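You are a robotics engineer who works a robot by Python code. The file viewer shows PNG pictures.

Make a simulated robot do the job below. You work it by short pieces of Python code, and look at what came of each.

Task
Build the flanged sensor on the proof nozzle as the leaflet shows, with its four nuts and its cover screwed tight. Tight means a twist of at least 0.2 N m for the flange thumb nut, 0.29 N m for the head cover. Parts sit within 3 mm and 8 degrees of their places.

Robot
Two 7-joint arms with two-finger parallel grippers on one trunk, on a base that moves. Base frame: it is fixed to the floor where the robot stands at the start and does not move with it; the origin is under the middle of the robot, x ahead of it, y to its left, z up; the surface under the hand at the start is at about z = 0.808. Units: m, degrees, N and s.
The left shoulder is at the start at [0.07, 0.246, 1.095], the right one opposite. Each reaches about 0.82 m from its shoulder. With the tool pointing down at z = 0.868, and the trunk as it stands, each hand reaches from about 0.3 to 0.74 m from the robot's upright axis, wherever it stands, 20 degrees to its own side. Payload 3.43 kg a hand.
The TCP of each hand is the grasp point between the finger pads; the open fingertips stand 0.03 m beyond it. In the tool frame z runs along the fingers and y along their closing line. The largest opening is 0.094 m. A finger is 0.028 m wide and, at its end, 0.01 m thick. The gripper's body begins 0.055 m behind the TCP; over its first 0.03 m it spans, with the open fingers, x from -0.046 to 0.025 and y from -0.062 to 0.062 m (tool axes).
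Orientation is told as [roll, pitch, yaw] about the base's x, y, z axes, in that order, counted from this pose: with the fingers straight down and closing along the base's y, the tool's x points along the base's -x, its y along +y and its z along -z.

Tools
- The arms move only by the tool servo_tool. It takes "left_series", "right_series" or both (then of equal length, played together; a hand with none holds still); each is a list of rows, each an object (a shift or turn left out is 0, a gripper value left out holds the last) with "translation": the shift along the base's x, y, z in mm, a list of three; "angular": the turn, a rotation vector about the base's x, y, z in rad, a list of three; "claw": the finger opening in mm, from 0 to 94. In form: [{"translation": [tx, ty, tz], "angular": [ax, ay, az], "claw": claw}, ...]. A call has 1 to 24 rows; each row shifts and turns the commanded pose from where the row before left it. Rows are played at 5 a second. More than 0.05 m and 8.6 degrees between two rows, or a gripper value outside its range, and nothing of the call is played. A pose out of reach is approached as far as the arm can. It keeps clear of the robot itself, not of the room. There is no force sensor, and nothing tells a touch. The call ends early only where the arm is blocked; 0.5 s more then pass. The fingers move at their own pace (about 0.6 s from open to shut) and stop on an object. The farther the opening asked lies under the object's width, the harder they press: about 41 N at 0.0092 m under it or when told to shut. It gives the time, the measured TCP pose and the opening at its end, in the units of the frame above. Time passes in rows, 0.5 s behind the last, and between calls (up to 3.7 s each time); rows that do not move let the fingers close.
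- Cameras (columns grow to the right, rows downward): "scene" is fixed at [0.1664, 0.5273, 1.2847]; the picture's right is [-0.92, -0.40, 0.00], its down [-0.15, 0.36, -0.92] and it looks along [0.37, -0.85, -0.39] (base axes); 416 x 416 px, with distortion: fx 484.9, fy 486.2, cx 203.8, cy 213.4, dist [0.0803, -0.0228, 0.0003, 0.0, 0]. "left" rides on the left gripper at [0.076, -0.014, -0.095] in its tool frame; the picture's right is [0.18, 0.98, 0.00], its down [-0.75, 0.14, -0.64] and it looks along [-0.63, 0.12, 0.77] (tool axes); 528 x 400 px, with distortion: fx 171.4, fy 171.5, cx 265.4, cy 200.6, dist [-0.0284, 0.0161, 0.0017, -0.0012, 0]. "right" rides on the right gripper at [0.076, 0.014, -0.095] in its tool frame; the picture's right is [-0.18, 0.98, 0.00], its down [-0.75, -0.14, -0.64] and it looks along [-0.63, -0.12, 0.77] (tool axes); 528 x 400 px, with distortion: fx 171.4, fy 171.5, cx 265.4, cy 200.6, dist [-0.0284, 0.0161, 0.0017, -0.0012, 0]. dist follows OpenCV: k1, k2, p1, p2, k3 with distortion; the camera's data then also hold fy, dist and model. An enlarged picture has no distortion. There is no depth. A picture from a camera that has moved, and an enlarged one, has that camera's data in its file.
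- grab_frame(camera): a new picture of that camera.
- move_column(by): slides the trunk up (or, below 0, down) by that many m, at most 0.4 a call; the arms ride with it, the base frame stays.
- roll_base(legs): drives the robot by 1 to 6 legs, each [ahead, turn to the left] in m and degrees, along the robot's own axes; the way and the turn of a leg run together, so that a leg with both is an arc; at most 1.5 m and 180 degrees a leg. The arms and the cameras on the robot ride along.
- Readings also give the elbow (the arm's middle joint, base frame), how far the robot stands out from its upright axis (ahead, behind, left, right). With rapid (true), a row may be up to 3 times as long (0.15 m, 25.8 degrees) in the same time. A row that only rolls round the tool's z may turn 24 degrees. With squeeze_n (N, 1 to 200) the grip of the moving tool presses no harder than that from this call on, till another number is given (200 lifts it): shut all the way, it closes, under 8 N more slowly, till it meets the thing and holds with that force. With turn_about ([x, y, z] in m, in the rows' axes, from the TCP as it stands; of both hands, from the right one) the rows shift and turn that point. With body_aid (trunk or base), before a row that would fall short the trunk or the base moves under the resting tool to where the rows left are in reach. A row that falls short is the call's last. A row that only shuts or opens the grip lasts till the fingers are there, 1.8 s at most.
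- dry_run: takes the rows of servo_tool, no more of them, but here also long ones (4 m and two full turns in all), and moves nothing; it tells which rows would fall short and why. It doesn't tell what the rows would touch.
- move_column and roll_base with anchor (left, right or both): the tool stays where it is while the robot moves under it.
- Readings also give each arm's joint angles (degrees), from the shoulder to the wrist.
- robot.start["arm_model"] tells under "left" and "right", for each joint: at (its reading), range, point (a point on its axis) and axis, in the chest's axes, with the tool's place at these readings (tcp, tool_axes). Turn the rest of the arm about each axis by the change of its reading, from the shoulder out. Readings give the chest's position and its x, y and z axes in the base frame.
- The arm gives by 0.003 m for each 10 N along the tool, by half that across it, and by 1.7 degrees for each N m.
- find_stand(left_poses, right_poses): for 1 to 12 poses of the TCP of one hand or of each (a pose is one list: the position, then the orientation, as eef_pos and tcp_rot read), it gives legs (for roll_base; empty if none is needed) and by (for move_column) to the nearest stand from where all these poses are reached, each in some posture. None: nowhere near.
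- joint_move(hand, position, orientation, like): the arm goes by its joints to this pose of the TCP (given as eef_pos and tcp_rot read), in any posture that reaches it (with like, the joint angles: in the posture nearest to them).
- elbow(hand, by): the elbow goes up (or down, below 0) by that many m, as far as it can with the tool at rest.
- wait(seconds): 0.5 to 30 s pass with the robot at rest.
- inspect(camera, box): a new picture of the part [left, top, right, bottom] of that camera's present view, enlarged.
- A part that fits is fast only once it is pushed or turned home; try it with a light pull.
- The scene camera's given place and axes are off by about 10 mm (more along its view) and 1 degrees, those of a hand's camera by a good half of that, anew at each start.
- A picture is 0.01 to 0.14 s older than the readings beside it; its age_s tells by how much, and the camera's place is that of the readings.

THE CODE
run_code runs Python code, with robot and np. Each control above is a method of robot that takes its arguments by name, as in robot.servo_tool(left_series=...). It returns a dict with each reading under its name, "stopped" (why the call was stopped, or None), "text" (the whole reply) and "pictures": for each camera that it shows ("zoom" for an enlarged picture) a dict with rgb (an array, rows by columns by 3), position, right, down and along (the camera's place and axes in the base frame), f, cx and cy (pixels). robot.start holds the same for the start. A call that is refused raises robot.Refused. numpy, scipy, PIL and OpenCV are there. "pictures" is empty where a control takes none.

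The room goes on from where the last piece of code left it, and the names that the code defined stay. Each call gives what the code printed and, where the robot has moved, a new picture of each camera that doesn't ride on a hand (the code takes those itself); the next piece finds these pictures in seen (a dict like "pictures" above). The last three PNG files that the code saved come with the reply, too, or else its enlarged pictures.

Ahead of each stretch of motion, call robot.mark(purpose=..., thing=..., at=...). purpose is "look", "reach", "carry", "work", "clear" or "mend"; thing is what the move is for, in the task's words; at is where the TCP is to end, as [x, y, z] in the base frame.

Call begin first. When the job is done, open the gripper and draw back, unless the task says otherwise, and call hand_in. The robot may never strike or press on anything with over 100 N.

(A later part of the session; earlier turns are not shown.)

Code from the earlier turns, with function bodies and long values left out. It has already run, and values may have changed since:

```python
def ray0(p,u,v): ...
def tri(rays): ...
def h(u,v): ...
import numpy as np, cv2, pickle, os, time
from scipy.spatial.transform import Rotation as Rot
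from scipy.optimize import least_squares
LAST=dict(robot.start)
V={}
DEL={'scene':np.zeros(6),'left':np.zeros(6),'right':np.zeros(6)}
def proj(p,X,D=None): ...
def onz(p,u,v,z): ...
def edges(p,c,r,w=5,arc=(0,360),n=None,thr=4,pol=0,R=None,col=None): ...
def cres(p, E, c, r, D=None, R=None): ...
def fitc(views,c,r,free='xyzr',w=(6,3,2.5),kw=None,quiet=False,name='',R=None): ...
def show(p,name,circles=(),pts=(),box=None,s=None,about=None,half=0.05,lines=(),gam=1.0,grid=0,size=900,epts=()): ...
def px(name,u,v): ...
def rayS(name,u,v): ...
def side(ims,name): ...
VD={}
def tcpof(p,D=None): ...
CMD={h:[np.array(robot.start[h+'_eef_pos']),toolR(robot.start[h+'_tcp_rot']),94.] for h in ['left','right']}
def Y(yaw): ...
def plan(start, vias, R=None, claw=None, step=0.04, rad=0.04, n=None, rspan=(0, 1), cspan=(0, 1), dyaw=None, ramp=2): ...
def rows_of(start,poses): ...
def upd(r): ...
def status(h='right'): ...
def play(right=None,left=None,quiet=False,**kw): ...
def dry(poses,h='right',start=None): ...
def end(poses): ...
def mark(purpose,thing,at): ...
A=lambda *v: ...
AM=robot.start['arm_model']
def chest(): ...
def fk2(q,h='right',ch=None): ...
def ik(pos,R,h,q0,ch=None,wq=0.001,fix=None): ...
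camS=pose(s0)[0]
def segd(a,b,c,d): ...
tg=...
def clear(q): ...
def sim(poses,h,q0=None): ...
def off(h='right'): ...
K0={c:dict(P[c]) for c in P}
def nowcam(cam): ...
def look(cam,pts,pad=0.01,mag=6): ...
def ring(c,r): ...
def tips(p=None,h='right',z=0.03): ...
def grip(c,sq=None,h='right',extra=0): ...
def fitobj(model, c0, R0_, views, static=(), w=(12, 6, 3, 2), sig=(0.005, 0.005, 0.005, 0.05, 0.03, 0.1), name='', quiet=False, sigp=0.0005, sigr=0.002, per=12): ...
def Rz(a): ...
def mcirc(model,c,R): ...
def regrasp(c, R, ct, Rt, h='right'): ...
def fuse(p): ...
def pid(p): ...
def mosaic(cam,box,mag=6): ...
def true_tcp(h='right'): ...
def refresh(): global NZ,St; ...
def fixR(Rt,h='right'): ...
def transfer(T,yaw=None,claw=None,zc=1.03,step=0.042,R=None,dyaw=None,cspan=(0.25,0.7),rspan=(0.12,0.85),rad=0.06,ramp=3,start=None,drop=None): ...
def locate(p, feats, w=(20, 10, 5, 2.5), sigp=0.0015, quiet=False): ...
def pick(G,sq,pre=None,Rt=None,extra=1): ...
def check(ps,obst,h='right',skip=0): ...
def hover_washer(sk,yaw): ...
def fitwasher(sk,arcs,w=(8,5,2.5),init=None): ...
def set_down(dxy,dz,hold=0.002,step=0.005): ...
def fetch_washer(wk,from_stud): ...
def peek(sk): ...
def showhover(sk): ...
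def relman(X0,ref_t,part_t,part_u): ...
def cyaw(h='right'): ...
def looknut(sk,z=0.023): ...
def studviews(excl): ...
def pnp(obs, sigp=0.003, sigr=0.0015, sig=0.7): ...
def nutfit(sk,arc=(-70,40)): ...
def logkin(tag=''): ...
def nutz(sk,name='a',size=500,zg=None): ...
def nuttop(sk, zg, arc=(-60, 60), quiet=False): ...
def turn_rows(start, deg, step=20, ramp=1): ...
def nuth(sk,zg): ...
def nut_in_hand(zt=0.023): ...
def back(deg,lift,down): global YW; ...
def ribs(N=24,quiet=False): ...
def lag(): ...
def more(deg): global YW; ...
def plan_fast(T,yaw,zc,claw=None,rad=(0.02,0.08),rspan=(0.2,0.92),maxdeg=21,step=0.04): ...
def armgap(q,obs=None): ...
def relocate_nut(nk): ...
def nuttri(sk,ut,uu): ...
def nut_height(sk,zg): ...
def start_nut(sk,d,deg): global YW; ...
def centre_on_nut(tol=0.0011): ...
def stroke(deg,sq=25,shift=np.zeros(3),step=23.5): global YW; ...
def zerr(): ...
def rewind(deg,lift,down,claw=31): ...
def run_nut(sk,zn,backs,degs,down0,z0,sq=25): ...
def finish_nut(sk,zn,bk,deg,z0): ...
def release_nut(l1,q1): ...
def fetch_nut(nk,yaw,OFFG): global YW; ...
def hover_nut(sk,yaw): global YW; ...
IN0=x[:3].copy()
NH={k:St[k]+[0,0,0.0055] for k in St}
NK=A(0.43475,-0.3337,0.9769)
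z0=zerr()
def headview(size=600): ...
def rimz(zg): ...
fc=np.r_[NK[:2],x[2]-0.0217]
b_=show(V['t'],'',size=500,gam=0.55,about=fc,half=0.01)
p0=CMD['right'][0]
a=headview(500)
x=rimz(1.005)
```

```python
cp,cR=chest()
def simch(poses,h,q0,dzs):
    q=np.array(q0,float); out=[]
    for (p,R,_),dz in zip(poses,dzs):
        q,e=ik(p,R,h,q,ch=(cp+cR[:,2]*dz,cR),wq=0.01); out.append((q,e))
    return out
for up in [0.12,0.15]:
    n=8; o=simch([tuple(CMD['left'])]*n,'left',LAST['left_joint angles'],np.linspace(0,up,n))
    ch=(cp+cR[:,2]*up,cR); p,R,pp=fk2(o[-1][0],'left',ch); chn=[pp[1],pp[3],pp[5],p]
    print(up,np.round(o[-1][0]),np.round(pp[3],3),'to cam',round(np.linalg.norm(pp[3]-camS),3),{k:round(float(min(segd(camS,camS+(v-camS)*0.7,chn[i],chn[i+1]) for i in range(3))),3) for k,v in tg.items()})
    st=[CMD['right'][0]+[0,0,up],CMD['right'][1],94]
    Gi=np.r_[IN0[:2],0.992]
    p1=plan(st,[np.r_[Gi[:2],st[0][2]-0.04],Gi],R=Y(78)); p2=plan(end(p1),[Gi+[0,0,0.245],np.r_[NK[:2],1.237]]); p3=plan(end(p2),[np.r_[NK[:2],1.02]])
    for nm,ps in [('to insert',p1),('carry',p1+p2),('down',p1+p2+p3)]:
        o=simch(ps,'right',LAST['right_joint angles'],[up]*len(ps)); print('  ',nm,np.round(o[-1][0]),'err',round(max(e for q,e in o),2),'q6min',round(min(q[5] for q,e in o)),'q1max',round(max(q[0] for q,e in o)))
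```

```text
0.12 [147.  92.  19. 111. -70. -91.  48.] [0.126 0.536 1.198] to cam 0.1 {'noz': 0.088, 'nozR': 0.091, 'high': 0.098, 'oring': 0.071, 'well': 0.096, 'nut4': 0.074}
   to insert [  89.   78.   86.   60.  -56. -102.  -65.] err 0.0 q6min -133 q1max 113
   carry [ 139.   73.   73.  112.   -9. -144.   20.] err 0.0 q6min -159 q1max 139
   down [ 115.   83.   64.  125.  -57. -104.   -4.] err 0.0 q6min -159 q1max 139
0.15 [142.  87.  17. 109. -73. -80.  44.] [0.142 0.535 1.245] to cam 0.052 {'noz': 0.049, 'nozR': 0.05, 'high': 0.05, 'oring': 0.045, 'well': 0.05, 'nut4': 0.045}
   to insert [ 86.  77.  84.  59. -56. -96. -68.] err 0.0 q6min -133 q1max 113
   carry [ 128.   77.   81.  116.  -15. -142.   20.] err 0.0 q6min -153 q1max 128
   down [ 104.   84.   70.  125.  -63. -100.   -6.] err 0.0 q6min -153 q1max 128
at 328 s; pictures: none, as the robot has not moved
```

```python
st=[CMD['right'][0],CMD['right'][1],94]; Gi=np.r_[IN0[:2],0.992]
for yw in [78,-102]:
  for zc in [1.205,1.24]:
    p1=plan(st,[np.r_[st[0][:2],1.10],np.r_[Gi[:2],1.10],Gi],R=Y(yw),rspan=(0.2,0.9)); p2=plan(end(p1),[np.r_[Gi[:2],zc],np.r_[NK[:2],zc]]); p3=plan(end(p2),[np.r_[NK[:2],1.02]])
    o=sim(p1+p2+p3,'right'); i1,i2=len(p1)-1,len(p1+p2)-1
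    print(yw,zc,np.round(o[i1][0]),np.round(o[i2][0]),np.round(o[-1][0]),'err',round(max(e for q,e in o),2),'q6min',round(min(q[5] for q,e in o)),'q1max',round(max(q[0] for q,e in o)))
    seq=[(np.r_[st[0][:2],1.10],st[1],94),(np.r_[Gi[:2],1.10],Y(yw),94),(Gi,Y(yw),94),(np.r_[Gi[:2],zc],Y(yw),94),(np.r_[NK[:2],zc],Y(yw),94),(np.r_[NK[:2],1.02],Y(yw),94)]
    dry(seq)
```

```text
78 1.205 [  80.   73.  124.   55.  -56. -136.  -48.] [ 167.   57.   46.   98.    3. -142.   10.] [ 150.   76.   46.  120.  -33. -119.    2.] err 4.47 q6min -164 q1max 167
right hand would fall short: row 4, 5 (row 4: the arm is stretched; short by 0.093 m and 0.0 degrees; another posture of the arm reaches the last pose; with body_aid the robot looks for a place from which the rows are in reach)
78 1.24 [  80.   73.  124.   55.  -56. -136.  -48.] [ 170.   51.   43.   91.   10. -146.    9.] [ 152.   76.   45.  120.  -33. -118.    1.] err 16.01 q6min -164 q1max 170
right hand would fall short: row 4, 5 (row 4: the arm is stretched; short by 0.129 m and 0.0 degrees; another posture of the arm reaches the last pose; with body_aid the robot looks for a place from which the rows are in reach)
-102 1.205 [ 110.   75.   80.   55.  -48. -123.  125.] [ 170.   50.   36.   93.    2. -132.  172.] [ 170.   68.   23.  120.  -33. -106.  172.] err 24.78 q6min -164 q1max 170
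right hand would fall short: row 4 (row 4: the arm is stretched; short by 0.093 m and 0.0 degrees; another posture of the arm reaches the last pose; with body_aid the robot looks for a place from which the rows are in reach)
-102 1.24 [ 110.   75.   80.   55.  -48. -123.  125.] [ 170.   45.   36.   86.    9. -138.  172.] [ 170.   68.   23.  120.  -33. -106.  172.] err 29.0 q6min -164 q1max 170
right hand would fall short: row 4, 5 (row 4: the arm is stretched; short by 0.124 m and 0.0 degrees; another posture of the arm reaches the last pose; with body_aid the robot looks for a place from which the rows are in reach)
at 328 s; pictures: scene
```

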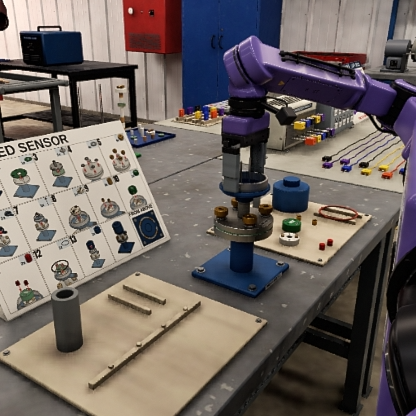

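```python
def ik_el(pos,R,h,q0,ch,zel):
    rg=np.array(AM[h]['range'])
    def f(q):
        p,Q,pp=fk2(q,h,ch); return np.r_[(p-pos)*1000,np.degrees(Rot.from_matrix(Q@R.T).as_rotvec())*3,0.002*(q-q0),(pp[3][2]-zel)*100]
    s=least_squares(f,np.clip(q0,rg[:,0]+.01,rg[:,1]-.01),bounds=(rg[:,0],rg[:,1])); return s.x,np.linalg.norm(s.fun[:6])
def clr(q,ch):
    p,R,pp=fk2(q,'left',ch); chn=[pp[1],pp[3],pp[5],p]
    return np.round(pp[3],3),'to cam',round(np.linalg.norm(pp[3]-camS),3),{k:round(float(min(segd(camS,camS+(v-camS)*0.7,chn[i],chn[i+1]) for i in range(3))),3) for k,v in tg.items() if k in('noz','nozR','high','oring')}
ql=np.array(LAST['left_joint angles']); print(ql)
for dz in [0.05,0.08,0.12]:
    q=ql.copy()
    for z in np.linspace(1.072,1.072-dz,5): q,e=ik_el(CMD['left'][0],Y(0),'left',q,(cp,cR),z)
    print(dz,np.round(q),round(e,2),clr(q,(cp,cR)))
    o=simch([tuple(CMD['left'])]*8,'left',q,np.linspace(0,0.15,8)); print('   raised',np.round(o[-1][0]),round(o[-1][1],2),clr(o[-1][0],(cp+cR[:,2]*0.15,cR)))
ch=(cp+cR[:,2]*0.15,cR); q=simch([tuple(CMD['left'])]*8,'left',ql,np.linspace(0,0.15,8))[-1][0]
for z in [1.2,1.15,1.1,1.05]:
    q,e=ik_el(CMD['left'][0],Y(0),'left',q,ch,z); print('after',z,np.round(q),round(e,2),clr(q,ch))
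```

```text
[ 152.9   94.8   34.4  112.6  -51.  -119.5   60.4]
0.05 [ 170.   99.   20.  113.  -51. -125.   64.] 1.37 (array([0.118, 0.534, 1.055]), 'to cam', np.float64(0.237), {'noz': 0.17, 'nozR': 0.177, 'high': 0.217, 'oring': 0.127})
   raised [ 170.  116.    6.  109.  -80. -112.   51.] 0.0 (array([0.109, 0.508, 1.119]), 'to cam', np.float64(0.178), {'noz': 0.112, 'nozR': 0.109, 'high': 0.136, 'oring': 0.079})
0.08 [ 170.  100.   20.  113.  -51. -126.   64.] 2.38 (array([0.118, 0.533, 1.051]), 'to cam', np.float64(0.242), {'noz': 0.17, 'nozR': 0.177, 'high': 0.219, 'oring': 0.127})
   raised [ 170.  116.    6.  109.  -80. -112.   51.] 0.0 (array([0.109, 0.508, 1.119]), 'to cam', np.float64(0.178), {'noz': 0.112, 'nozR': 0.109, 'high': 0.136, 'oring': 0.079})
0.12 [ 170.  101.   21.  113.  -52. -127.   65.] 3.67 (array([0.116, 0.533, 1.046]), 'to cam', np.float64(0.247), {'noz': 0.171, 'nozR': 0.177, 'high': 0.222, 'oring': 0.127})
   raised [ 170.  116.    6.  109.  -80. -112.   51.] 0.0 (array([0.109, 0.508, 1.119]), 'to cam', np.float64(0.178), {'noz': 0.112, 'nozR': 0.109, 'high': 0.136, 'oring': 0.079})
after 1.2 [ 14.  88. 147. 109. -74. -85.  46.] 0.63 (array([0.136, 0.535, 1.227]), 'to cam', np.float64(0.07), {'noz': 0.064, 'nozR': 0.066, 'high': 0.068, 'oring': 0.055})
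after 1.15 [ 14.  88. 147. 109. -74. -86.  46.] 1.74 (array([0.136, 0.535, 1.224]), 'to cam', np.float64(0.072), {'noz': 0.065, 'nozR': 0.067, 'high': 0.07, 'oring': 0.055})
after 1.1 [ 15.  87. 147. 108. -74. -87.  46.] 2.83 (array([0.137, 0.535, 1.222]), 'to cam', np.float64(0.074), {'noz': 0.066, 'nozR': 0.068, 'high': 0.072, 'oring': 0.055})
after 1.05 [ 15.  87. 147. 108. -74. -88.  46.] 3.9 (array([0.138, 0.534, 1.219]), 'to cam', np.float64(0.076), {'noz': 0.067, 'nozR': 0.069, 'high': 0.074, 'oring': 0.055})
at 328 s; pictures: none, as the robot has not moved
```

```python
for T in [A(0.32,0.50,0.80),A(0.28,0.55,0.80),A(0.25,0.52,0.78),A(0.22,0.58,0.78),A(0.32,0.58,0.80)]:
    ps=plan(CMD['left'],[T*[1,1,0]+[0,0,0.90],T],step=0.04,rad=0.08)
    o=sim(ps,'left'); q=o[-1][0]; print(T,len(ps),np.round(q),round(max(e for _,e in o),2),clr(q,ch))
    dry(ps,'left')
p=V['l0']; print('wood table front edge',[onz(K0['left'] if False else p,0,0,0.8) for _ in range(0)],[ (lambda o,d:np.round(o+d*(0.8-o[2])/d[2],3))(*ray0(K0['left'],*h(*uv))) for uv in [(843,228),(1056,330)]])
```

```text
[0.32 0.5  0.8 ] 8 [ 148.  141.   41.  122.  -76. -136.   45.] 0.0 (array([0.006, 0.443, 1.056]), 'to cam', np.float64(0.292), {'noz': 0.147, 'nozR': 0.126, 'high': 0.143, 'oring': 0.1})
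every row is in reach
[0.28 0.55 0.8 ] 9 [ 147.  147.   51.  119.  -76. -140.   35.] 0.0 (array([-0.01 ,  0.423,  1.046]), 'to cam', np.float64(0.315), {'noz': 0.149, 'nozR': 0.126, 'high': 0.143, 'oring': 0.101})
every row is in reach
[0.25 0.52 0.78] 10 [ 130.  147.   52.  126.  -82. -121.   29.] 0.0 (array([-0.063,  0.424,  1.088]), 'to cam', np.float64(0.319), {'noz': 0.151, 'nozR': 0.126, 'high': 0.143, 'oring': 0.104})
every row is in reach
[0.22 0.58 0.78] 11 [ 128.  147.   59.  117.  -81. -118.   17.] 0.0 (array([-0.07 ,  0.425,  1.098]), 'to cam', np.float64(0.318), {'noz': 0.151, 'nozR': 0.126, 'high': 0.143, 'oring': 0.104})
every row is in reach
[0.32 0.58 0.8 ] 9 [ 155.  140.   46.  108.  -78. -138.   33.] 0.0 (array([0.03 , 0.449, 1.051]), 'to cam', np.float64(0.282), {'noz': 0.143, 'nozR': 0.125, 'high': 0.143, 'oring': 0.097})
every row is in reach
wood table front edge [] [array([0.421, 0.393, 0.8  ]), array([0.499, 0.841, 0.8  ])]
at 328 s; pictures: scene
```

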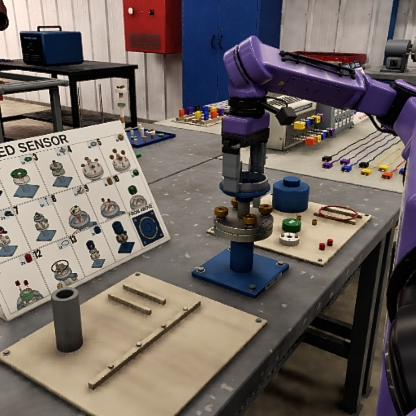

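```python
mark('clear','head base',CMD['right'][0]+[0,0,0.15])
p,R_,_=CMD['right']; p=p+[-0.0005,0,-0.0032]
pr=[(p,R_,0),(p,R_,94),(p+[0,0,0.002],R_,94)]
T=A(0.33,0.50,0.81); pl=plan(CMD['left'],[A(0.33,0.50,0.91),T],step=0.042,rad=0.08)
r=play(pr,pl)
HC=np.r_[NK[:2],1.0053]
V['h5']=look('right',np.r_[ring(HC,0.046),ring(NH['S1'],0.014),ring(NH['S2'],0.014)],0.003)
r=robot.move_column(by=0.15); upd(r)
for hh in ['left','right']: CMD[hh][0]=CMD[hh][0]+[0,0,0.15]; status(hh)
V['s5']=look('scene',np.r_[ring(HC,0.05),[HC+[0,0,0.04],HC-[0,0,0.05]]],0.006)
a=show(V['h5'],'t',size=700,gam=0.7,circles=[(HC,0.04),(NH['S1'],0.00577),(NH['S2'],0.00577)]);b_=show(V['s5'],'u',size=700,gam=0.7,circles=[(HC,0.04)]); side([a,b_],'a'); os.remove('t.png'); os.remove('u.png')
```

```text
right t 330.9 pos [ 435.4 -334.7 1024.9] rpy [0.0, -0.1, -11.7] open 94.1 | meas-cmd [ 1.5  0.6 -2.1] [ 0.15  0.27 -0.39] | q [113.2, 79.4, 87.3, 119.4, -29.4, -131.2, 100.9] chest [0.0284, -0.0011, 1.0983] 
left t 330.9 pos [328.8 498.8 810.6] rpy [0.1, -0.3, 0.1] open 94.1 | meas-cmd [-1.2 -1.2  0.6] [ 0.1 -0.3  0.1] | q [143.0, 133.9, 43.0, 122.3, -74.1, -129.6, 46.0] chest [0.0284, -0.0011, 1.0983] 
left t 333.4 pos [329.2 500.7 959.1] rpy [0.2, -0.2, 0.2] open 94.1 | meas-cmd [-0.8  0.7 -0.9] [ 0.2 -0.2  0.2] | q [142.3, 134.4, 43.7, 122.8, -74.1, -129.6, 45.8] chest [0.0312, -0.0013, 1.2486] 
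right t 333.4 pos [ 436.1 -334.3 1174. ] rpy [0.0, -0.2, -11.7] open 94.1 | meas-cmd [ 2.2  1.  -3. ] [ 0.13  0.17 -0.39] | q [113.1, 80.0, 87.7, 120.2, -29.0, -131.6, 101.4] chest [0.0312, -0.0013, 1.2486]
at 333 s; pictures: scene, a.png
```

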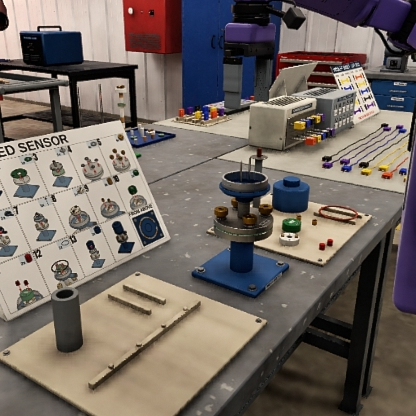

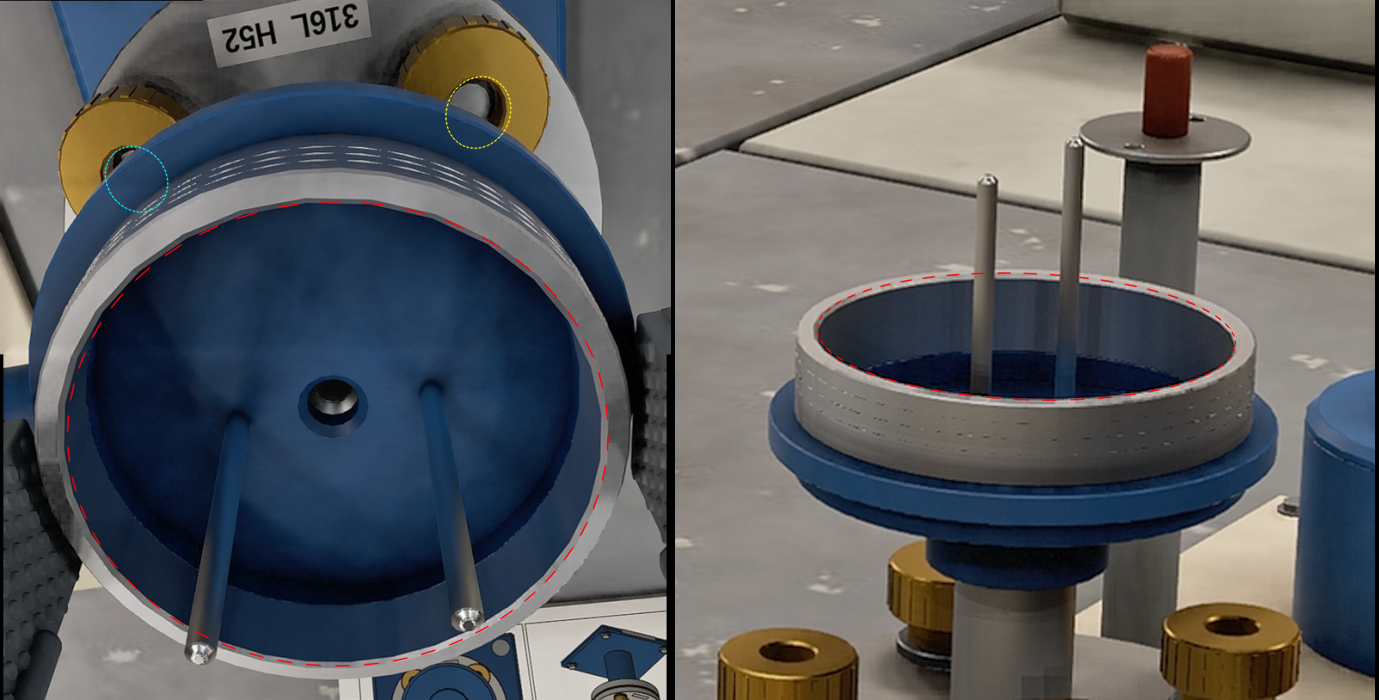

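```python
V['h6']=look('right',np.r_[ring(HC,0.046),ring(NH['S1'],0.014),ring(NH['S2'],0.014),[HC+[0,0,0.035]]],0.003)
HM2=[((0,0,0),0.04,{0:dict(pol=1),1:dict(pol=1),2:dict(pol=1)}),((0,0,-0.0217),0.0058,{0:dict(wmax=3),2:dict(wmax=3)})]
st_=[(0,NH['S1'],0.0130,dict(arc=(150,290),wmax=8)),(0,NH['S2'],0.0130,dict(arc=(90,240),wmax=8)),(2,NH['S1'],0.0130,dict(arc=(150,290),wmax=8)),(2,NH['S2'],0.0130,dict(arc=(90,240),wmax=8))]
c,R=fitobj(HM2,HC,Rz(-11.8),[V['h5'],V['s5'],V['h6']],static=st_,name='head',w=(10,6,3,2.5),sig=(3e-3,3e-3,3e-3,0.02,0.02,1e-4),sigp=0.001,sigr=0.001)
HC,HR=c,R
pl0=tri([rayS('t',466,622),rayS('u',988-675,178)]); pr0=tri([rayS('t',199,657),rayS('u',1074-675,141)]); print(pl0,pr0)
cs=[(c,0.04,R),(c+R@A(0,0,-0.0217),0.0058,R),(pl0[0],0.001),(pr0[0],0.001),(NH['S1'],0.013),(NH['S2'],0.013)]
ims=[]
for p in [V['h5'],V['s5'],V['h6']]:
    for X in [pl0[0],pr0[0]]: ims.append(show(p,'',about=X,half=0.005,size=220,gam=0.7,circles=[(X,0.0008),(X-[0,0,0.0012],0.0019)]))
side(ims,'a'); show(V['h6'],'b',size=600,gam=0.7,circles=cs); print(off())
```

```text
head c [ 435.02 -333.82 1004.67] rpy [  0.64   0.5  -11.8 ] sd [0.06 0.07 0.08] [0.1  0.12 0.01] | hand err [0.39 0.75 0.05] [ 0.04 -0.04  0.  ]
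    v0c0:97/107(-0.3) v1c0:109/117(-0.0) v2c0:43/104(+0.4) v0c1:39/68(+0.9) v2c1:49/49(+0.4) v0c-1:35/43(+0.1) v0c-2:27/36(+0.3) v2c-3:25/38(-0.3) v2c-4:29/35(+0.2)
(array([ 0.4386, -0.318 ,  1.0399]), [np.float64(0.2), np.float64(0.2)]) (array([ 0.432 , -0.3503,  1.0397]), [np.float64(0.2), np.float64(0.2)])
[ 0.0024  0.0018 -0.0047]
at 333 s; pictures: a.png, b.png
```

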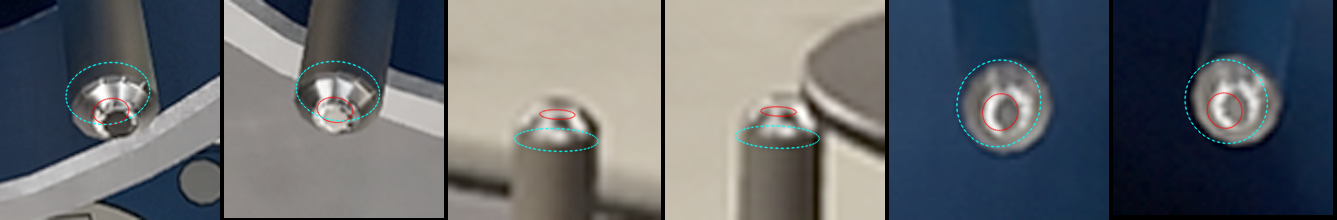

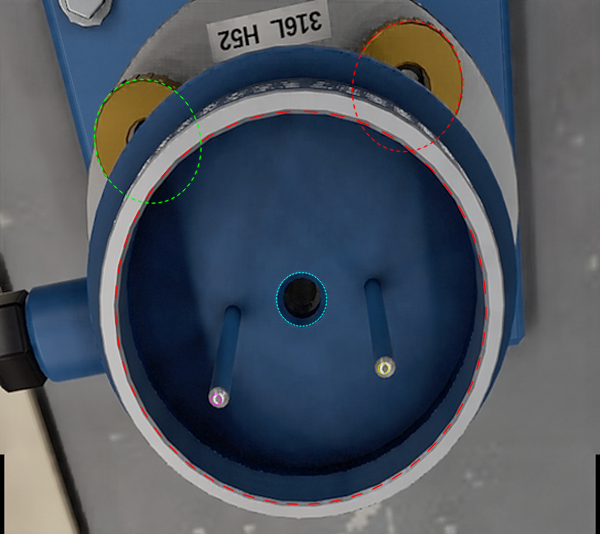

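```python
PL,PR=A(0.4387,-0.3179,1.0402),A(0.4321,-0.3501,1.0401); FH=HC+HR@A(0,0,-0.0217); print(FH)
HEAD=np.r_[HC[:2],0.05,1.041]
OFF=A(0.0018,0.001,-0.003)
Gi=np.r_[IN0[:2],0.9567+0.004+0.031]
st=CMD['right']; T=Gi-OFF
ps=plan(st,[np.r_[T[:2],1.12],T],R=Y(78.4),claw=26,rad=0.09,rspan=(0,0.85),cspan=(0.2,0.21),step=0.04,ramp=3); print(len(ps),check(ps,[HEAD,np.r_[IN0[:2],0.006,0.979]]))
o=sim(ps,'right'); print(np.round(o[-1][0]),max(e for q,e in o))
txt=robot.dry_run(right_series=rows_of(CMD['right'],ps))['text']; print(txt); assert 'every row' in txt
mark('reach','measuring insert',Gi); r=play(ps); YW=78.4
V['t']=look('right',np.r_[ring(IN0,0.024),[IN0+[0,0,0.022]]],0.002); V['u']=look('scene',[IN0+[0,0,0.01]],0.025)
a=show(V['t'],'t',size=700,gam=0.7,circles=[(IN0,0.022)],lines=tips());b_=show(V['u'],'u',size=600,gam=0.7,circles=[(IN0,0.022)],lines=tips(),about=IN0+[0,0,0.01],half=0.035); side([a,b_],'a'); os.remove('t.png'); os.remove('u.png')
```

```text
[ 0.4349 -0.3335  0.983 ]
16 [77, 7]
[ 88.  78.  83.  59. -56. -97. -68.] 0.0010079835278548285
every row is in reach
right t 337.8 pos [ 501.5 -655.9  991.5] rpy [0.5, 0.1, 78.2] open 25.5 | meas-cmd [ 2.9  1.1 -3.2] [ 0.    0.51 -0.2 ] | q [82.4, 76.0, 90.0, 57.3, -57.2, -98.2, -67.0] chest [0.0305, -0.0009, 1.2491]
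at 338 s; pictures: scene, a.png
```

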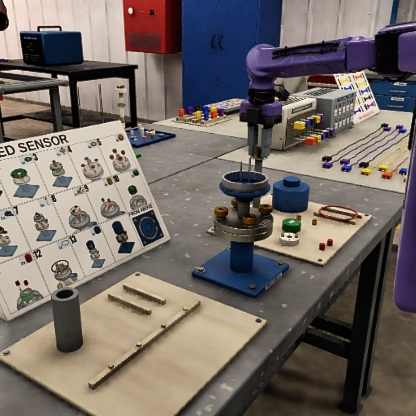

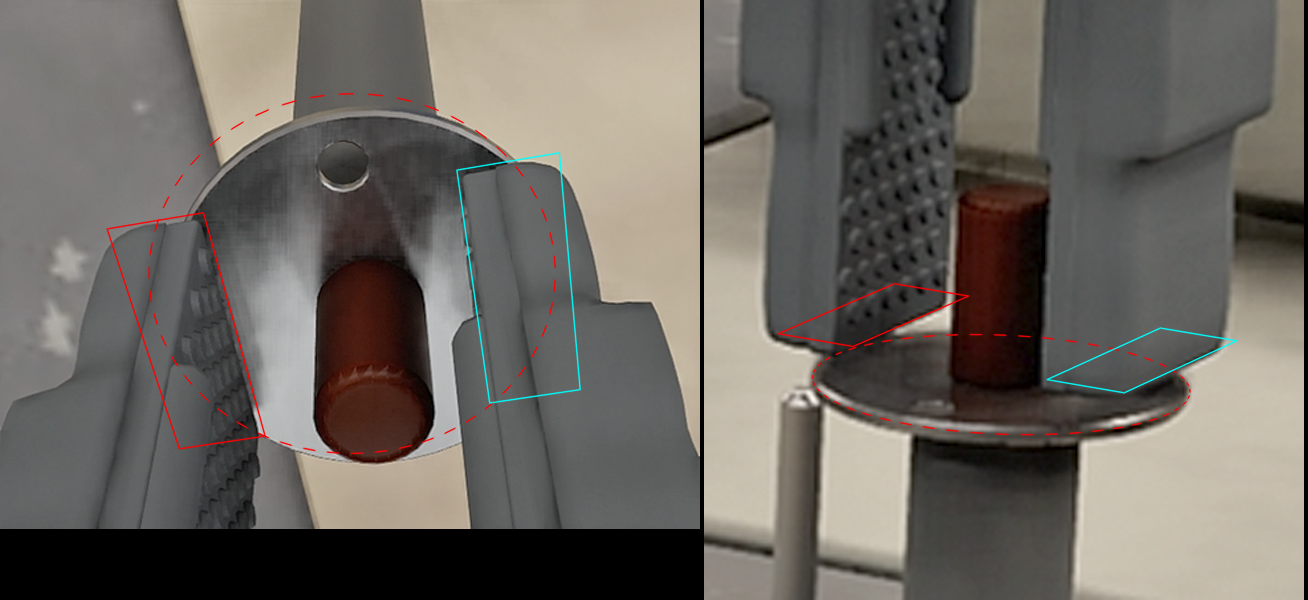

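```python
x,_=fitc([V['u']],IN0,0.022,'xzr',kw=[dict(arc=[(-60,60),(130,220)])],name='plate scene',w=(4,2.5))
hq=IN0+Rz(-11.5)@A(0,-0.0165,0)
pnp([(V['t'],hq,px('t',343.5,166))],sigp=0.0012,sig=0.7)
locate(V['t'],[(hq,0.0026,{}),(IN0,0.0215,dict(arc=[(-140,-60),(50,100)]))],w=(6,4,2.5),sigp=0.0015)
t,Rt=true_tcp(); print('rel',np.round((t-Gi)*1000,2),'true-cmd',np.round(off()*1000,2))
a=show(V['t'],'t',size=600,gam=0.7,circles=[(IN0,0.0215),(hq,0.0026),(IN0+[0,0,0.0215],0.0055)],lines=tips());b_=show(V['u'],'u',size=500,gam=0.7,circles=[(IN0,0.022)],lines=tips(),about=IN0+[0,0,0.01],half=0.035); side([a,b_],'a'); os.remove('t.png'); os.remove('u.png')
```

```text
plate scene [ 500.58 -656.03  956.41   22.23] [(22, 36, 0.69)]
hand err [ 1.46 -2.21 -0.69] [-0.01 -0.    0.  ] res [-0.1 -0.1] true-cmd [ 3.15 -1.63 -3.21] true-eef [ 0.23 -2.76 -0.01]
locate c [0. 0. 0.] rpy [0. 0. 0.] sd [5. 5. 5.] [2.86 1.72 5.73] | hand err [ 1.17 -2.43  0.02] [ 0. -0. -0.]
    v0c-1:19/36(+1.1) v0c-2:38/40(+0.0)
rel [ 1.06 -2.85  0.5 ] true-cmd [ 2.86 -1.85 -2.5 ]
at 338 s; pictures: a.png
```

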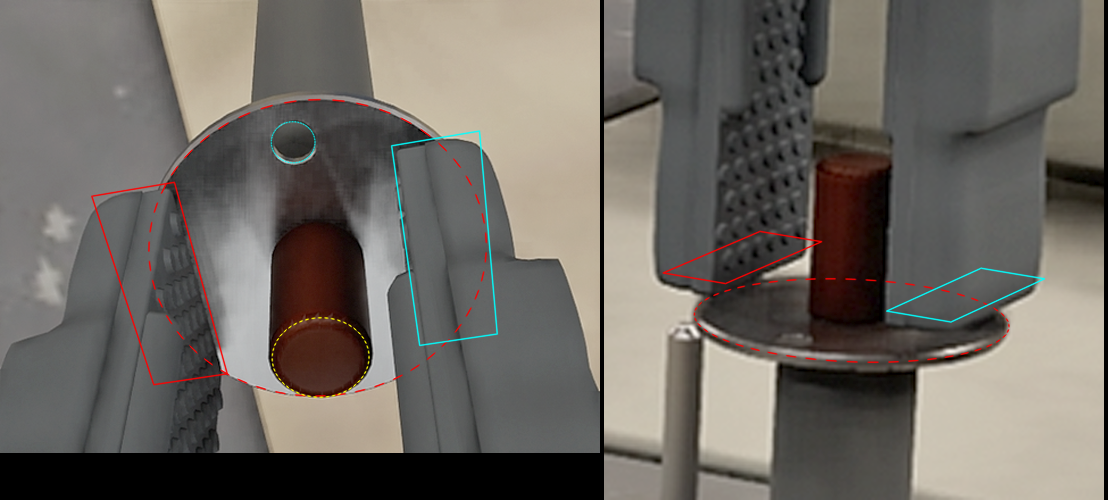

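```python
Tp=CMD['right'][0]+[-0.0011,0.0023,0.0003]; TR=fixR(Y(78.4))
r=play([(Tp,TR,26),(Tp,TR,0)],squeeze_n=30); print(LAST['right_opening']); assert 0.009<LAST['right_opening']<0.013
OFF=A(0.0022,0.0005,-0.003); LMAX=0.9917-0.8042
p0=CMD['right'][0]; T=np.r_[FH[:2],1.000+LMAX]-OFF; zc=1.058+LMAX+0.003
ps=plan(CMD['right'],[np.r_[p0[:2],zc],np.r_[T[:2],zc],T],rad=[0.075,0.012],step=0.034,ramp=3); print(len(ps))
for p,R_,c_ in ps:
    q=p+OFF; tip=q[2]-LMAX
    assert tip>0.965 or np.linalg.norm(q[:2]-IN0[:2])<0.0035,(q,tip)
    assert tip>1.048 or np.linalg.norm(q[:2]-HC[:2])>0.085 or np.linalg.norm(q[:2]-HC[:2])<0.004,(q,tip)
o=sim(ps,'right'); print(np.round(o[-1][0]),round(max(e for q,e in o),2),'q6min',round(min(q[5] for q,e in o)))
txt=robot.dry_run(right_series=rows_of(CMD['right'],ps[:24]))['text']; print(txt); assert 'every row' in txt and len(ps)<=24
mark('carry','measuring insert',np.r_[FH[:2],1.02]); r=play(ps)
t,Rt=true_tcp(); ic=t+Rt@A(0,0,0.035); tipg=t+Rt@A(0,0,LMAX)
V['i1']=look('right',np.r_[ring(ic,0.023),ring(HC,0.046),ring(NH['S1'],0.014),ring(NH['S4'],0.014)],0.002); V['u']=look('scene',[ic+[0,0,0.02],HC-[0,0,0.01]],0.03)
a=show(V['i1'],'t',size=800,gam=0.7,circles=[(ic,0.0215),(HC,0.04,HR),(FH,0.0058),(tipg,0.003),(NH['S1'],0.013),(NH['S4'],0.013)]);b_=show(V['u'],'u',size=800,gam=0.7,circles=[(ic,0.0215),(HC,0.04,HR),(tipg,0.003)]); side([a,b_],'a'); os.remove('t.png'); os.remove('u.png')
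```

```text
right t 339.2 pos [ 499.7 -654.2  991.9] rpy [0.1, 0.0, 78.5] open 10.9 | meas-cmd [ 2.2  0.5 -3.1] [-0.03  0.55 -0.13] | q [80.5, 76.8, 92.7, 58.7, -57.8, -98.6, -66.7] chest [0.0315, -0.0004, 1.2478] 
0.0109
22
[ 120.   80.   84.  120.  -25. -134.   13.] 0.0 q6min -159
every row is in reach
right t 345.0 pos [ 435.1 -333.4 1187.2] rpy [-0.3, 0.1, 78.3] open 10.9 | meas-cmd [ 2.4  0.6 -3.3] [-0.2   0.18 -0.34] | q [126.2, 79.0, 75.8, 119.5, -26.9, -130.9, 10.8] chest [0.0314, -0.0002, 1.2478]
at 345 s; pictures: scene, a.png
```

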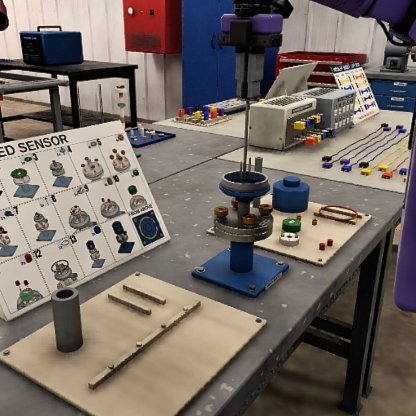

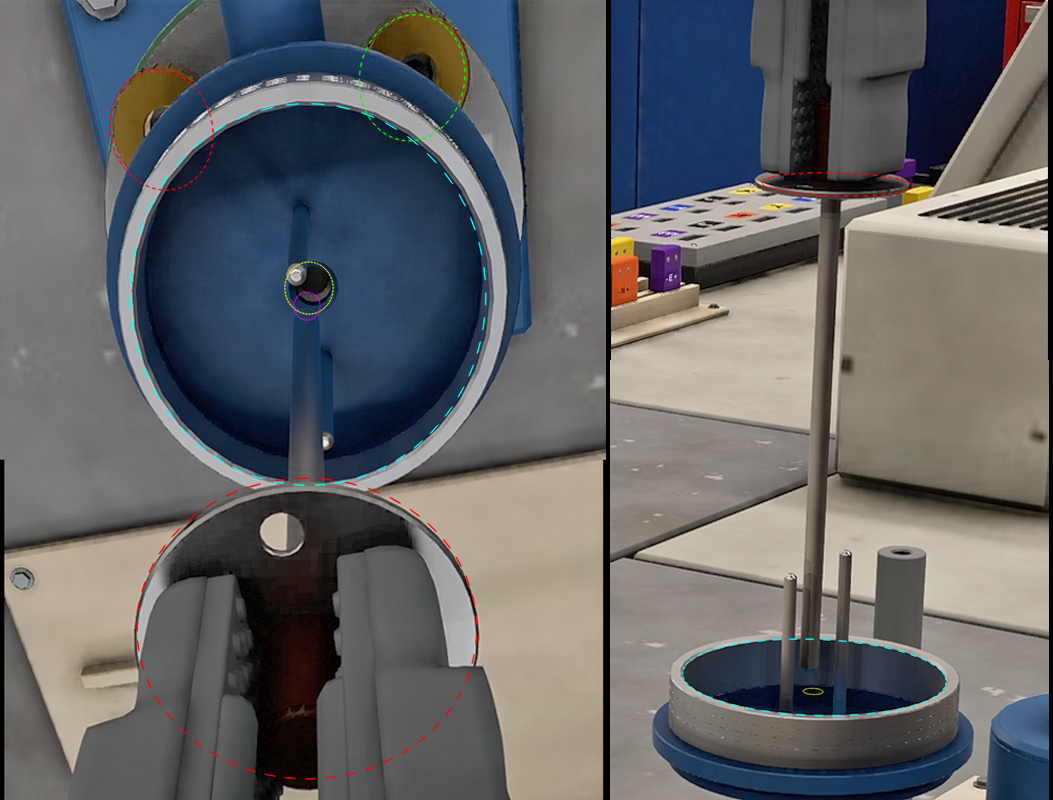

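```python
def headstat(vi=0,floor=True):
    s=[(vi,HC,0.04,dict(pol=1,R=HR))]
    if floor: s.append((vi,FH,0.0058,dict(wmax=4,R=HR)))
    return s
def cres_R(p,E,c,r,D=None,R=None): return _cres(p,E,c,r,D,R)
def locate2(p,feats,w=(12,6,3,2.5),sigp=0.0015,sigr=0.001,pts=()):
    # like locate, with tilted circles and single points
    k=pid(p); x=VD.get(k,np.zeros(6)).copy()
    for ww in w:
        VD[k]=x; E=[edges(p,c,r,min(ww,kw.get('wmax',99)),**{a:b for a,b in kw.items() if a!='wmax'}) for c,r,kw in feats]
        def parts(x):
            D={**DEL,**VD,k:x}; return [cres(p,e,c,r,D,kw.get('R')) for e,(c,r,kw) in zip(E,feats) if len(e)>3]
        fs=max(0.7,ww/5)
        def f(x):
            D={**DEL,**VD,k:x}
            return np.concatenate([np.sign(a)*fs*np.sqrt(np.log1p((a/fs)**2))/0.6*min(1,np.sqrt(12/len(a))) for a in parts(x)]+[(proj(p,X,D)[0]-uv)/0.8 for X,uv in pts]+[x[:3]/sigp,x[3:]/sigr])
        x=least_squares(f,x,x_scale=1e-3).x
    VD[k]=x; print('hand err',np.round(x[:3]*1000,2),np.round(np.degrees(x[3:]),2),[f'{int((abs(a)<1.2).sum())}/{len(a)}({np.median(a):+.1f})' for a in parts(x)],[np.round(proj(p,X)[0]-uv,1).tolist() for X,uv in pts],'true-cmd',np.round((tcpof(p)[0]-CMD['right'][0])*1000,2))
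locate2(V['i1'],[(HC,0.04,dict(pol=1,R=HR)),(NH['S1'],0.013,dict(arc=(170,300),wmax=6)),(NH['S4'],0.013,dict(arc=(230,380),wmax=6))])
tg_=np.r_[FH[:2],1.006]
a=show(V['i1'],'t',size=600,gam=0.55,about=FH+[0,0,0.01],half=0.016,circles=[(FH,0.0058,HR),(PR,0.001),(tg_,0.003)]);b_=show(V['u'],'u',size=600,gam=0.55,about=tg_+[0,0,0.012],half=0.028,circles=[(tg_,0.003),(PL,0.001),(PR,0.001)]); side([a,b_],'a'); os.remove('t.png'); os.remove('u.png')
```

```text
hand err [ 1.18  0.34 -2.61] [-0.02  0.01  0.01] ['71/109(+0.3)', '27/38(-0.2)', '34/44(+0.1)'] [] true-cmd [ 2.81  0.78 -5.98]
at 345 s; pictures: a.png
```

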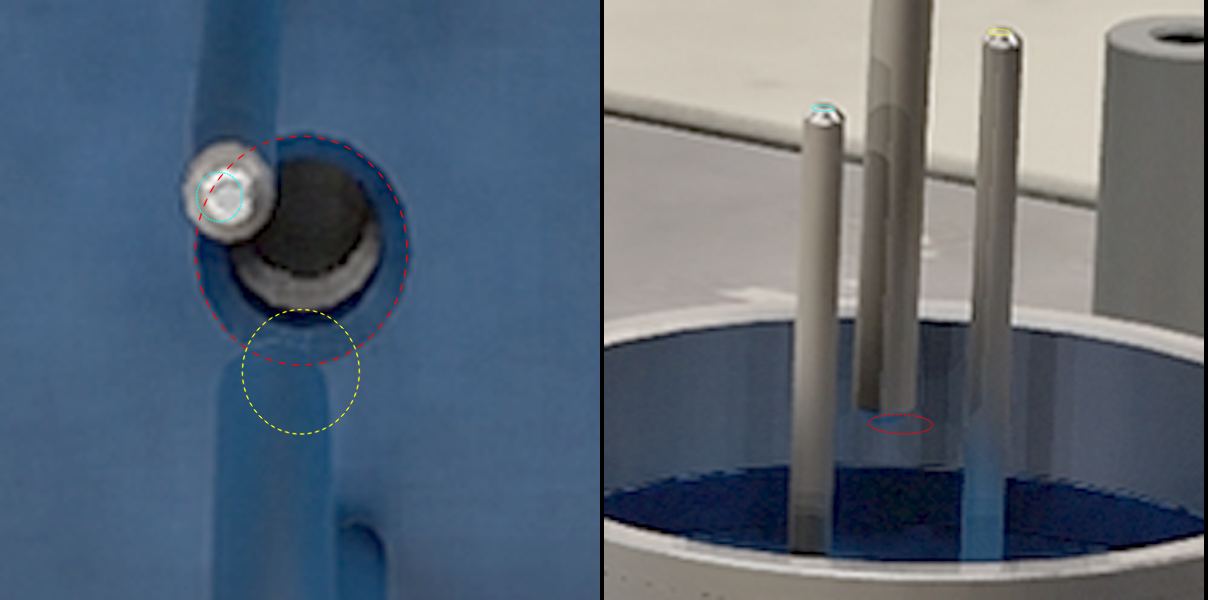

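```python
pnp([(V['i1'],PR,px('t',228,194)),(V['i1'],FH,px('t',303,250))],sigp=0.001,sig=0.5,sigr=0.001)
tip,e=tri([rayS('t',273,398),rayS('u',886-604,406)]); print('tip',np.round((tip-FH)*1000,2),e)
t,Rt=true_tcp(); ic=t+Rt@A(0,0,0.035)
x,_=fitc([V['i1'],V['u']],ic,0.0215,'xyzr',kw=[dict(arc=[(-150,-40),(-15,0),(150,175)]),dict(arc=[(-30,30),(150,220)])],w=(10,5,3),name='plate')
xh,_=fitc([V['i1']],x[:3]+Rz(-11.5)@A(0,-0.0165,0),0.0026,'xyr',w=(8,4,2.5),name='hole')
pc=x[:3]; print('plate',np.round((pc-FH)*1000,2),'lean',np.round(np.degrees((pc-tip)[:2]/(pc-tip)[2]),2),'L',np.linalg.norm(pc-tip),'hole yaw',np.degrees(np.arctan2(*(pc-xh[:3])[:2]))*-1,np.linalg.norm(pc-xh[:3]))
print('in hand',np.round(Rt.T@(pc-t)*1000,2),np.round(Rt.T@(tip-t)*1000,2))
a=show(V['i1'],'',size=500,gam=0.55,about=pc,half=0.026,circles=[(pc,x[3]),(xh[:3],xh[3])]);b_=show(V['u'],'',size=500,gam=0.55,about=pc,half=0.028,circles=[(pc,x[3])],lines=[[pc,tip]]); side([a,b_],'a')
```

```text
hand err [ 1.22 -0.33  0.14] [-0.    0.02  0.01] res [-0.5  0.1  0.5 -0.1] true-cmd [ 2.86  0.11 -3.23] true-eef [ 0.45 -0.54  0.07]
tip [ 1.66  0.24 24.66] [np.float64(0.3), np.float64(0.3)]
plate [ 435.84 -333.91 1153.09   21.51] [(24, 35, 0.37), (21, 32, 0.93)]
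hole [ 432.84 -348.95 1153.09    2.7 ] [(37, 39, 0.2)]
plate [  0.95  -0.37 170.11] lean [-0.28 -0.24] L 0.14545683611339477 hole yaw -11.272784721779969 0.015328034020885483
in hand [-0.13 -0.13 34.19] [ -1.07  -0.07 179.64]
at 345 s; pictures: a.png
```

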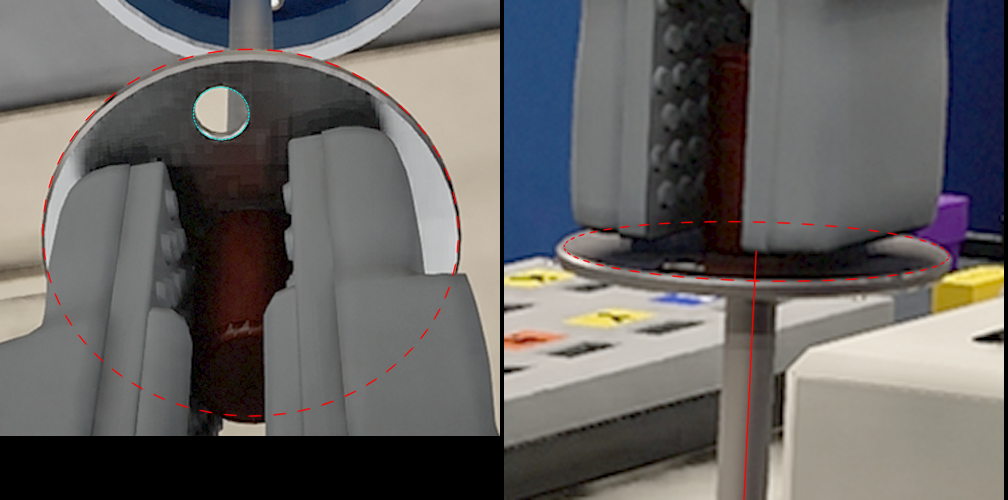

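```python
mark('carry','measuring insert',np.r_[FH[:2],1.02])
z0=zerr(); p0=CMD['right'][0]; d=A(-0.00175,-0.0003,0)
p1=plan(CMD['right'],[p0+d+[0,0,-0.016]],n=3); p2=plan(end(p1),[p0+d+[0,0,-0.037]],step=0.005)
r=play(p1+p2); print('held up by',round((zerr()-z0)*1000,1)); assert zerr()-z0<0.002
r=play(plan(CMD['right'],[p0+d+[0.0003,0,-0.075]],step=0.012)); print('held up by',round((zerr()-z0)*1000,1)); assert zerr()-z0<0.002
r=play(plan(CMD['right'],[p0+d+[0.0004,0,-0.106]],step=0.012)); print('held up by',round((zerr()-z0)*1000,1))
t,Rt=true_tcp(); ic=t+Rt@A(0,0,0.0347)
V['i2']=look('right',np.r_[ring(ic,0.023),ring(HC,0.042)],0.002); V['u']=look('scene',[ic],0.03)
locate2(V['i2'],[(HC,0.04,dict(pol=1,R=HR,arc=(190,330)))],sigp=0.001)
a=show(V['i2'],'t',size=650,gam=0.6,about=ic,half=0.026,circles=[(ic,0.0215),(PR,0.001)]);b_=show(V['u'],'u',size=650,gam=0.6,about=ic,half=0.028,circles=[(ic,0.0215),(PL,0.001),(PR,0.001)]); side([a,b_],'a'); os.remove('t.png'); os.remove('u.png')
```

```text
right t 347.2 pos [ 431.6 -332.6 1151.1] rpy [-0.2, 0.1, 78.3] open 10.9 | meas-cmd [ 0.7  1.7 -2.4] [-0.18  0.27 -0.34] | q [122.1, 81.3, 74.5, 122.6, -34.9, -124.4, 6.7] chest [0.0315, -0.0002, 1.2477] 
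held up by 0.9
right t 348.8 pos [ 432.2 -331.9 1114.2] rpy [-0.3, 0.1, 78.2] open 10.9 | meas-cmd [ 1.   2.4 -1.3] [-0.2   0.18 -0.44] | q [114.5, 82.8, 76.1, 124.3, -43.2, -117.8, 2.8] chest [0.0315, -0.0002, 1.2477] 
held up by 2.0
Traceback (most recent call last):
  File "code118", line 6, in <module>
    r=play(plan(CMD['right'],[p0+d+[0.0003,0,-0.075]],step=0.012)); print('held up by',round((zerr()-z0)*1000,1)); assert zerr()-z0<0.002
                                                                                                                          ^^^^^^^^^^^^^^^
AssertionError
at 349 s; pictures: scene
```

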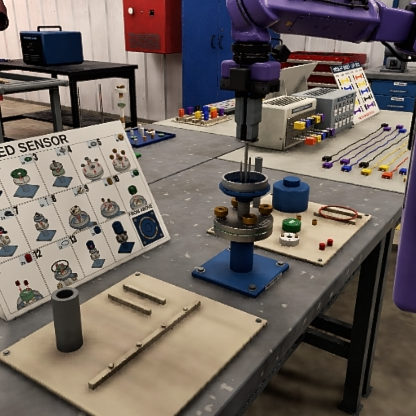

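```python
r=play(plan(CMD['right'],[p0+d+[0.0006,-0.0003,-0.106]],step=0.010)); print('held up by',round((zerr()-z0)*1000,1))
t,Rt=true_tcp(); ic=t+Rt@A(0,0,0.0347)
V['i2']=look('right',np.r_[ring(ic,0.023),ring(HC,0.042)],0.002); V['u']=look('scene',[ic],0.03)
locate2(V['i2'],[(HC,0.04,dict(pol=1,R=HR,arc=(190,330)))],sigp=0.001)
a=show(V['i2'],'t',size=650,gam=0.6,about=ic+[-0.002,-0.01,0],half=0.026,circles=[(ic,0.0215),(PR,0.001),(HC,0.04,HR)]);b_=show(V['u'],'u',size=650,gam=0.6,about=ic,half=0.028,circles=[(ic,0.0215),(PL,0.001),(PR,0.001)]); side([a,b_],'a'); os.remove('t.png'); os.remove('u.png')
```

```text
right t 350.7 pos [ 433.4 -334.2 1080.8] rpy [-0.2, -0.1, 78.4] open 10.9 | meas-cmd [ 1.9  0.4 -3.7] [ 0.01  0.23 -0.24] | q [111.2, 83.5, 74.0, 124.9, -49.8, -111.7, -0.9] chest [0.0314, -0.0001, 1.2477] 
held up by -0.4
hand err [ 1.47 -0.08 -2.25] [ 0.   -0.01 -0.  ] ['44/46(+0.1)'] [] true-cmd [ 2.77  0.09 -4.9 ]
at 351 s; pictures: scene, a.png
```

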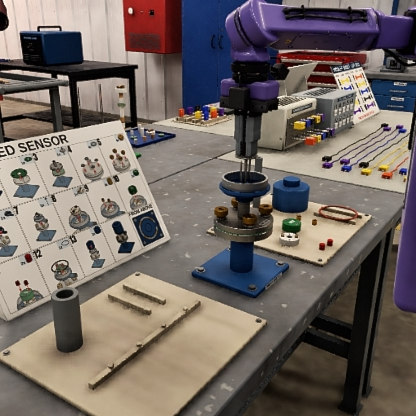

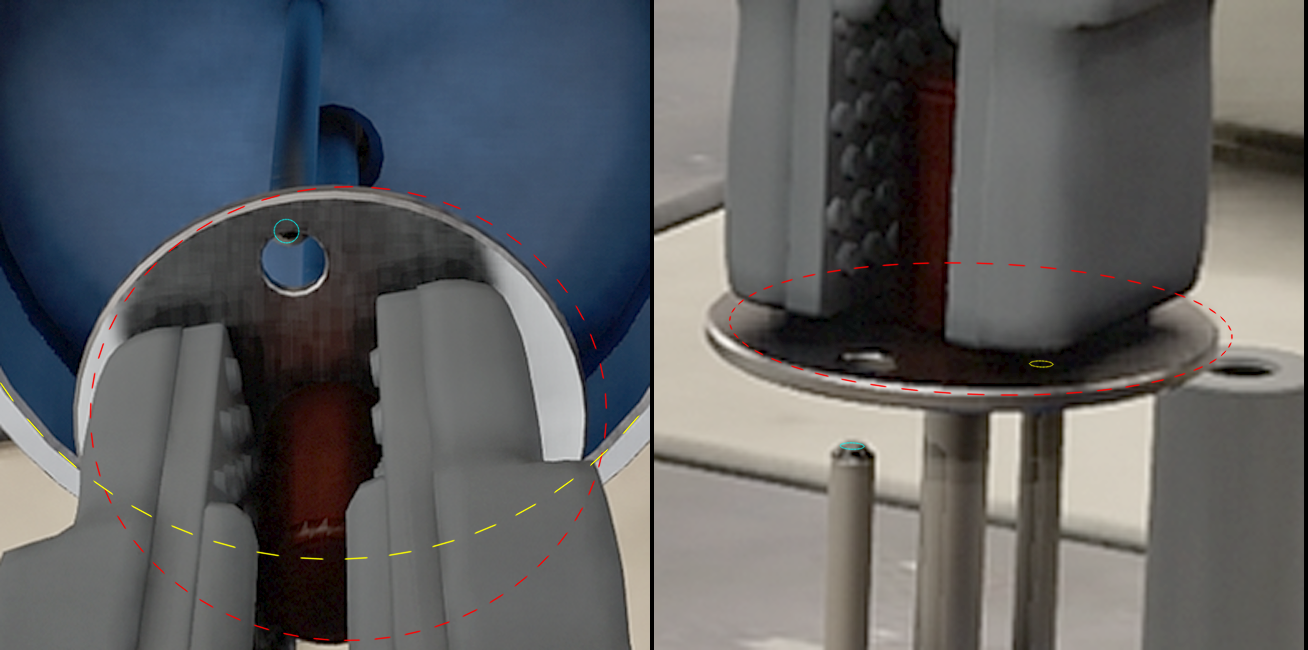

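```python
z0=zerr(); p0=CMD['right'][0]; d=A(0.0008,-0.0001,0)
p1=plan(CMD['right'],[p0+d+[0,0,-0.002]],n=2); p2=plan(end(p1),[p0+d+[0,0,-0.015]],step=0.004)
r=play(p1+p2); print('held up by',round((zerr()-z0)*1000,1))
V['u']=look('scene',[ic-[0,0,0.015]],0.03); show(V['u'],'a',size=500,gam=0.6,about=ic-[0,0,0.01],half=0.028,circles=[(ic-[0,0,0.014],0.0215)])
```

```text
right t 352.7 pos [ 434.7 -333.6 1067.7] rpy [-0.2, -0.1, 78.4] open 10.9 | meas-cmd [ 2.4  1.1 -1.8] [ 0.01  0.23 -0.24] | q [109.8, 83.5, 72.9, 125.0, -52.8, -109.0, -2.1] chest [0.0315, -0.0002, 1.2477] 
held up by 1.9
at 353 s; pictures: scene, a.png
```

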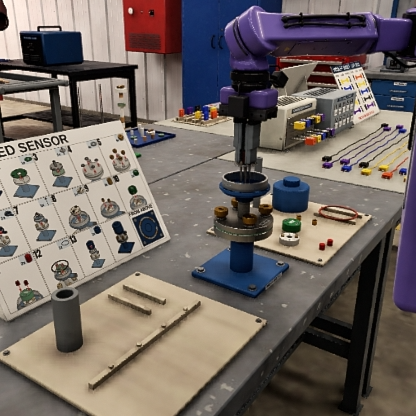

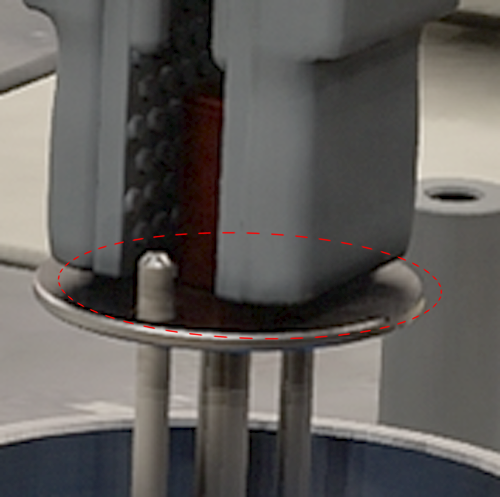

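```python
p0=CMD['right'][0]
r=play(plan(CMD['right'],[p0+[-0.0002,0.0002,-0.0495]],step=0.008,ramp=3)); print('held up by',round((zerr()-z0)*1000,1))
t,Rt=true_tcp(); ic=t+Rt@A(0,0,0.0347); print(ic)
V['i3']=look('right',ring(ic,0.026),0.002)
locate2(V['i3'],[],w=(3,),pts=[]) if False else None
a=show(V['i3'],'a',size=700,gam=0.6,circles=[(FH+[0,0,0.0015],0.0215)])
```

```text
right t 355.0 pos [ 432.8 -332.9 1019.2] rpy [-0.1, -0.1, 78.4] open 10.9 | meas-cmd [ 0.7  1.6 -0.8] [ 0.03  0.33 -0.23] | q [104.9, 82.7, 69.2, 124.3, -62.2, -99.8, -6.3] chest [0.03, -0.0001, 1.249] 
held up by 2.9
[ 0.4326 -0.3338  0.9852]
at 355 s; pictures: scene, a.png
```

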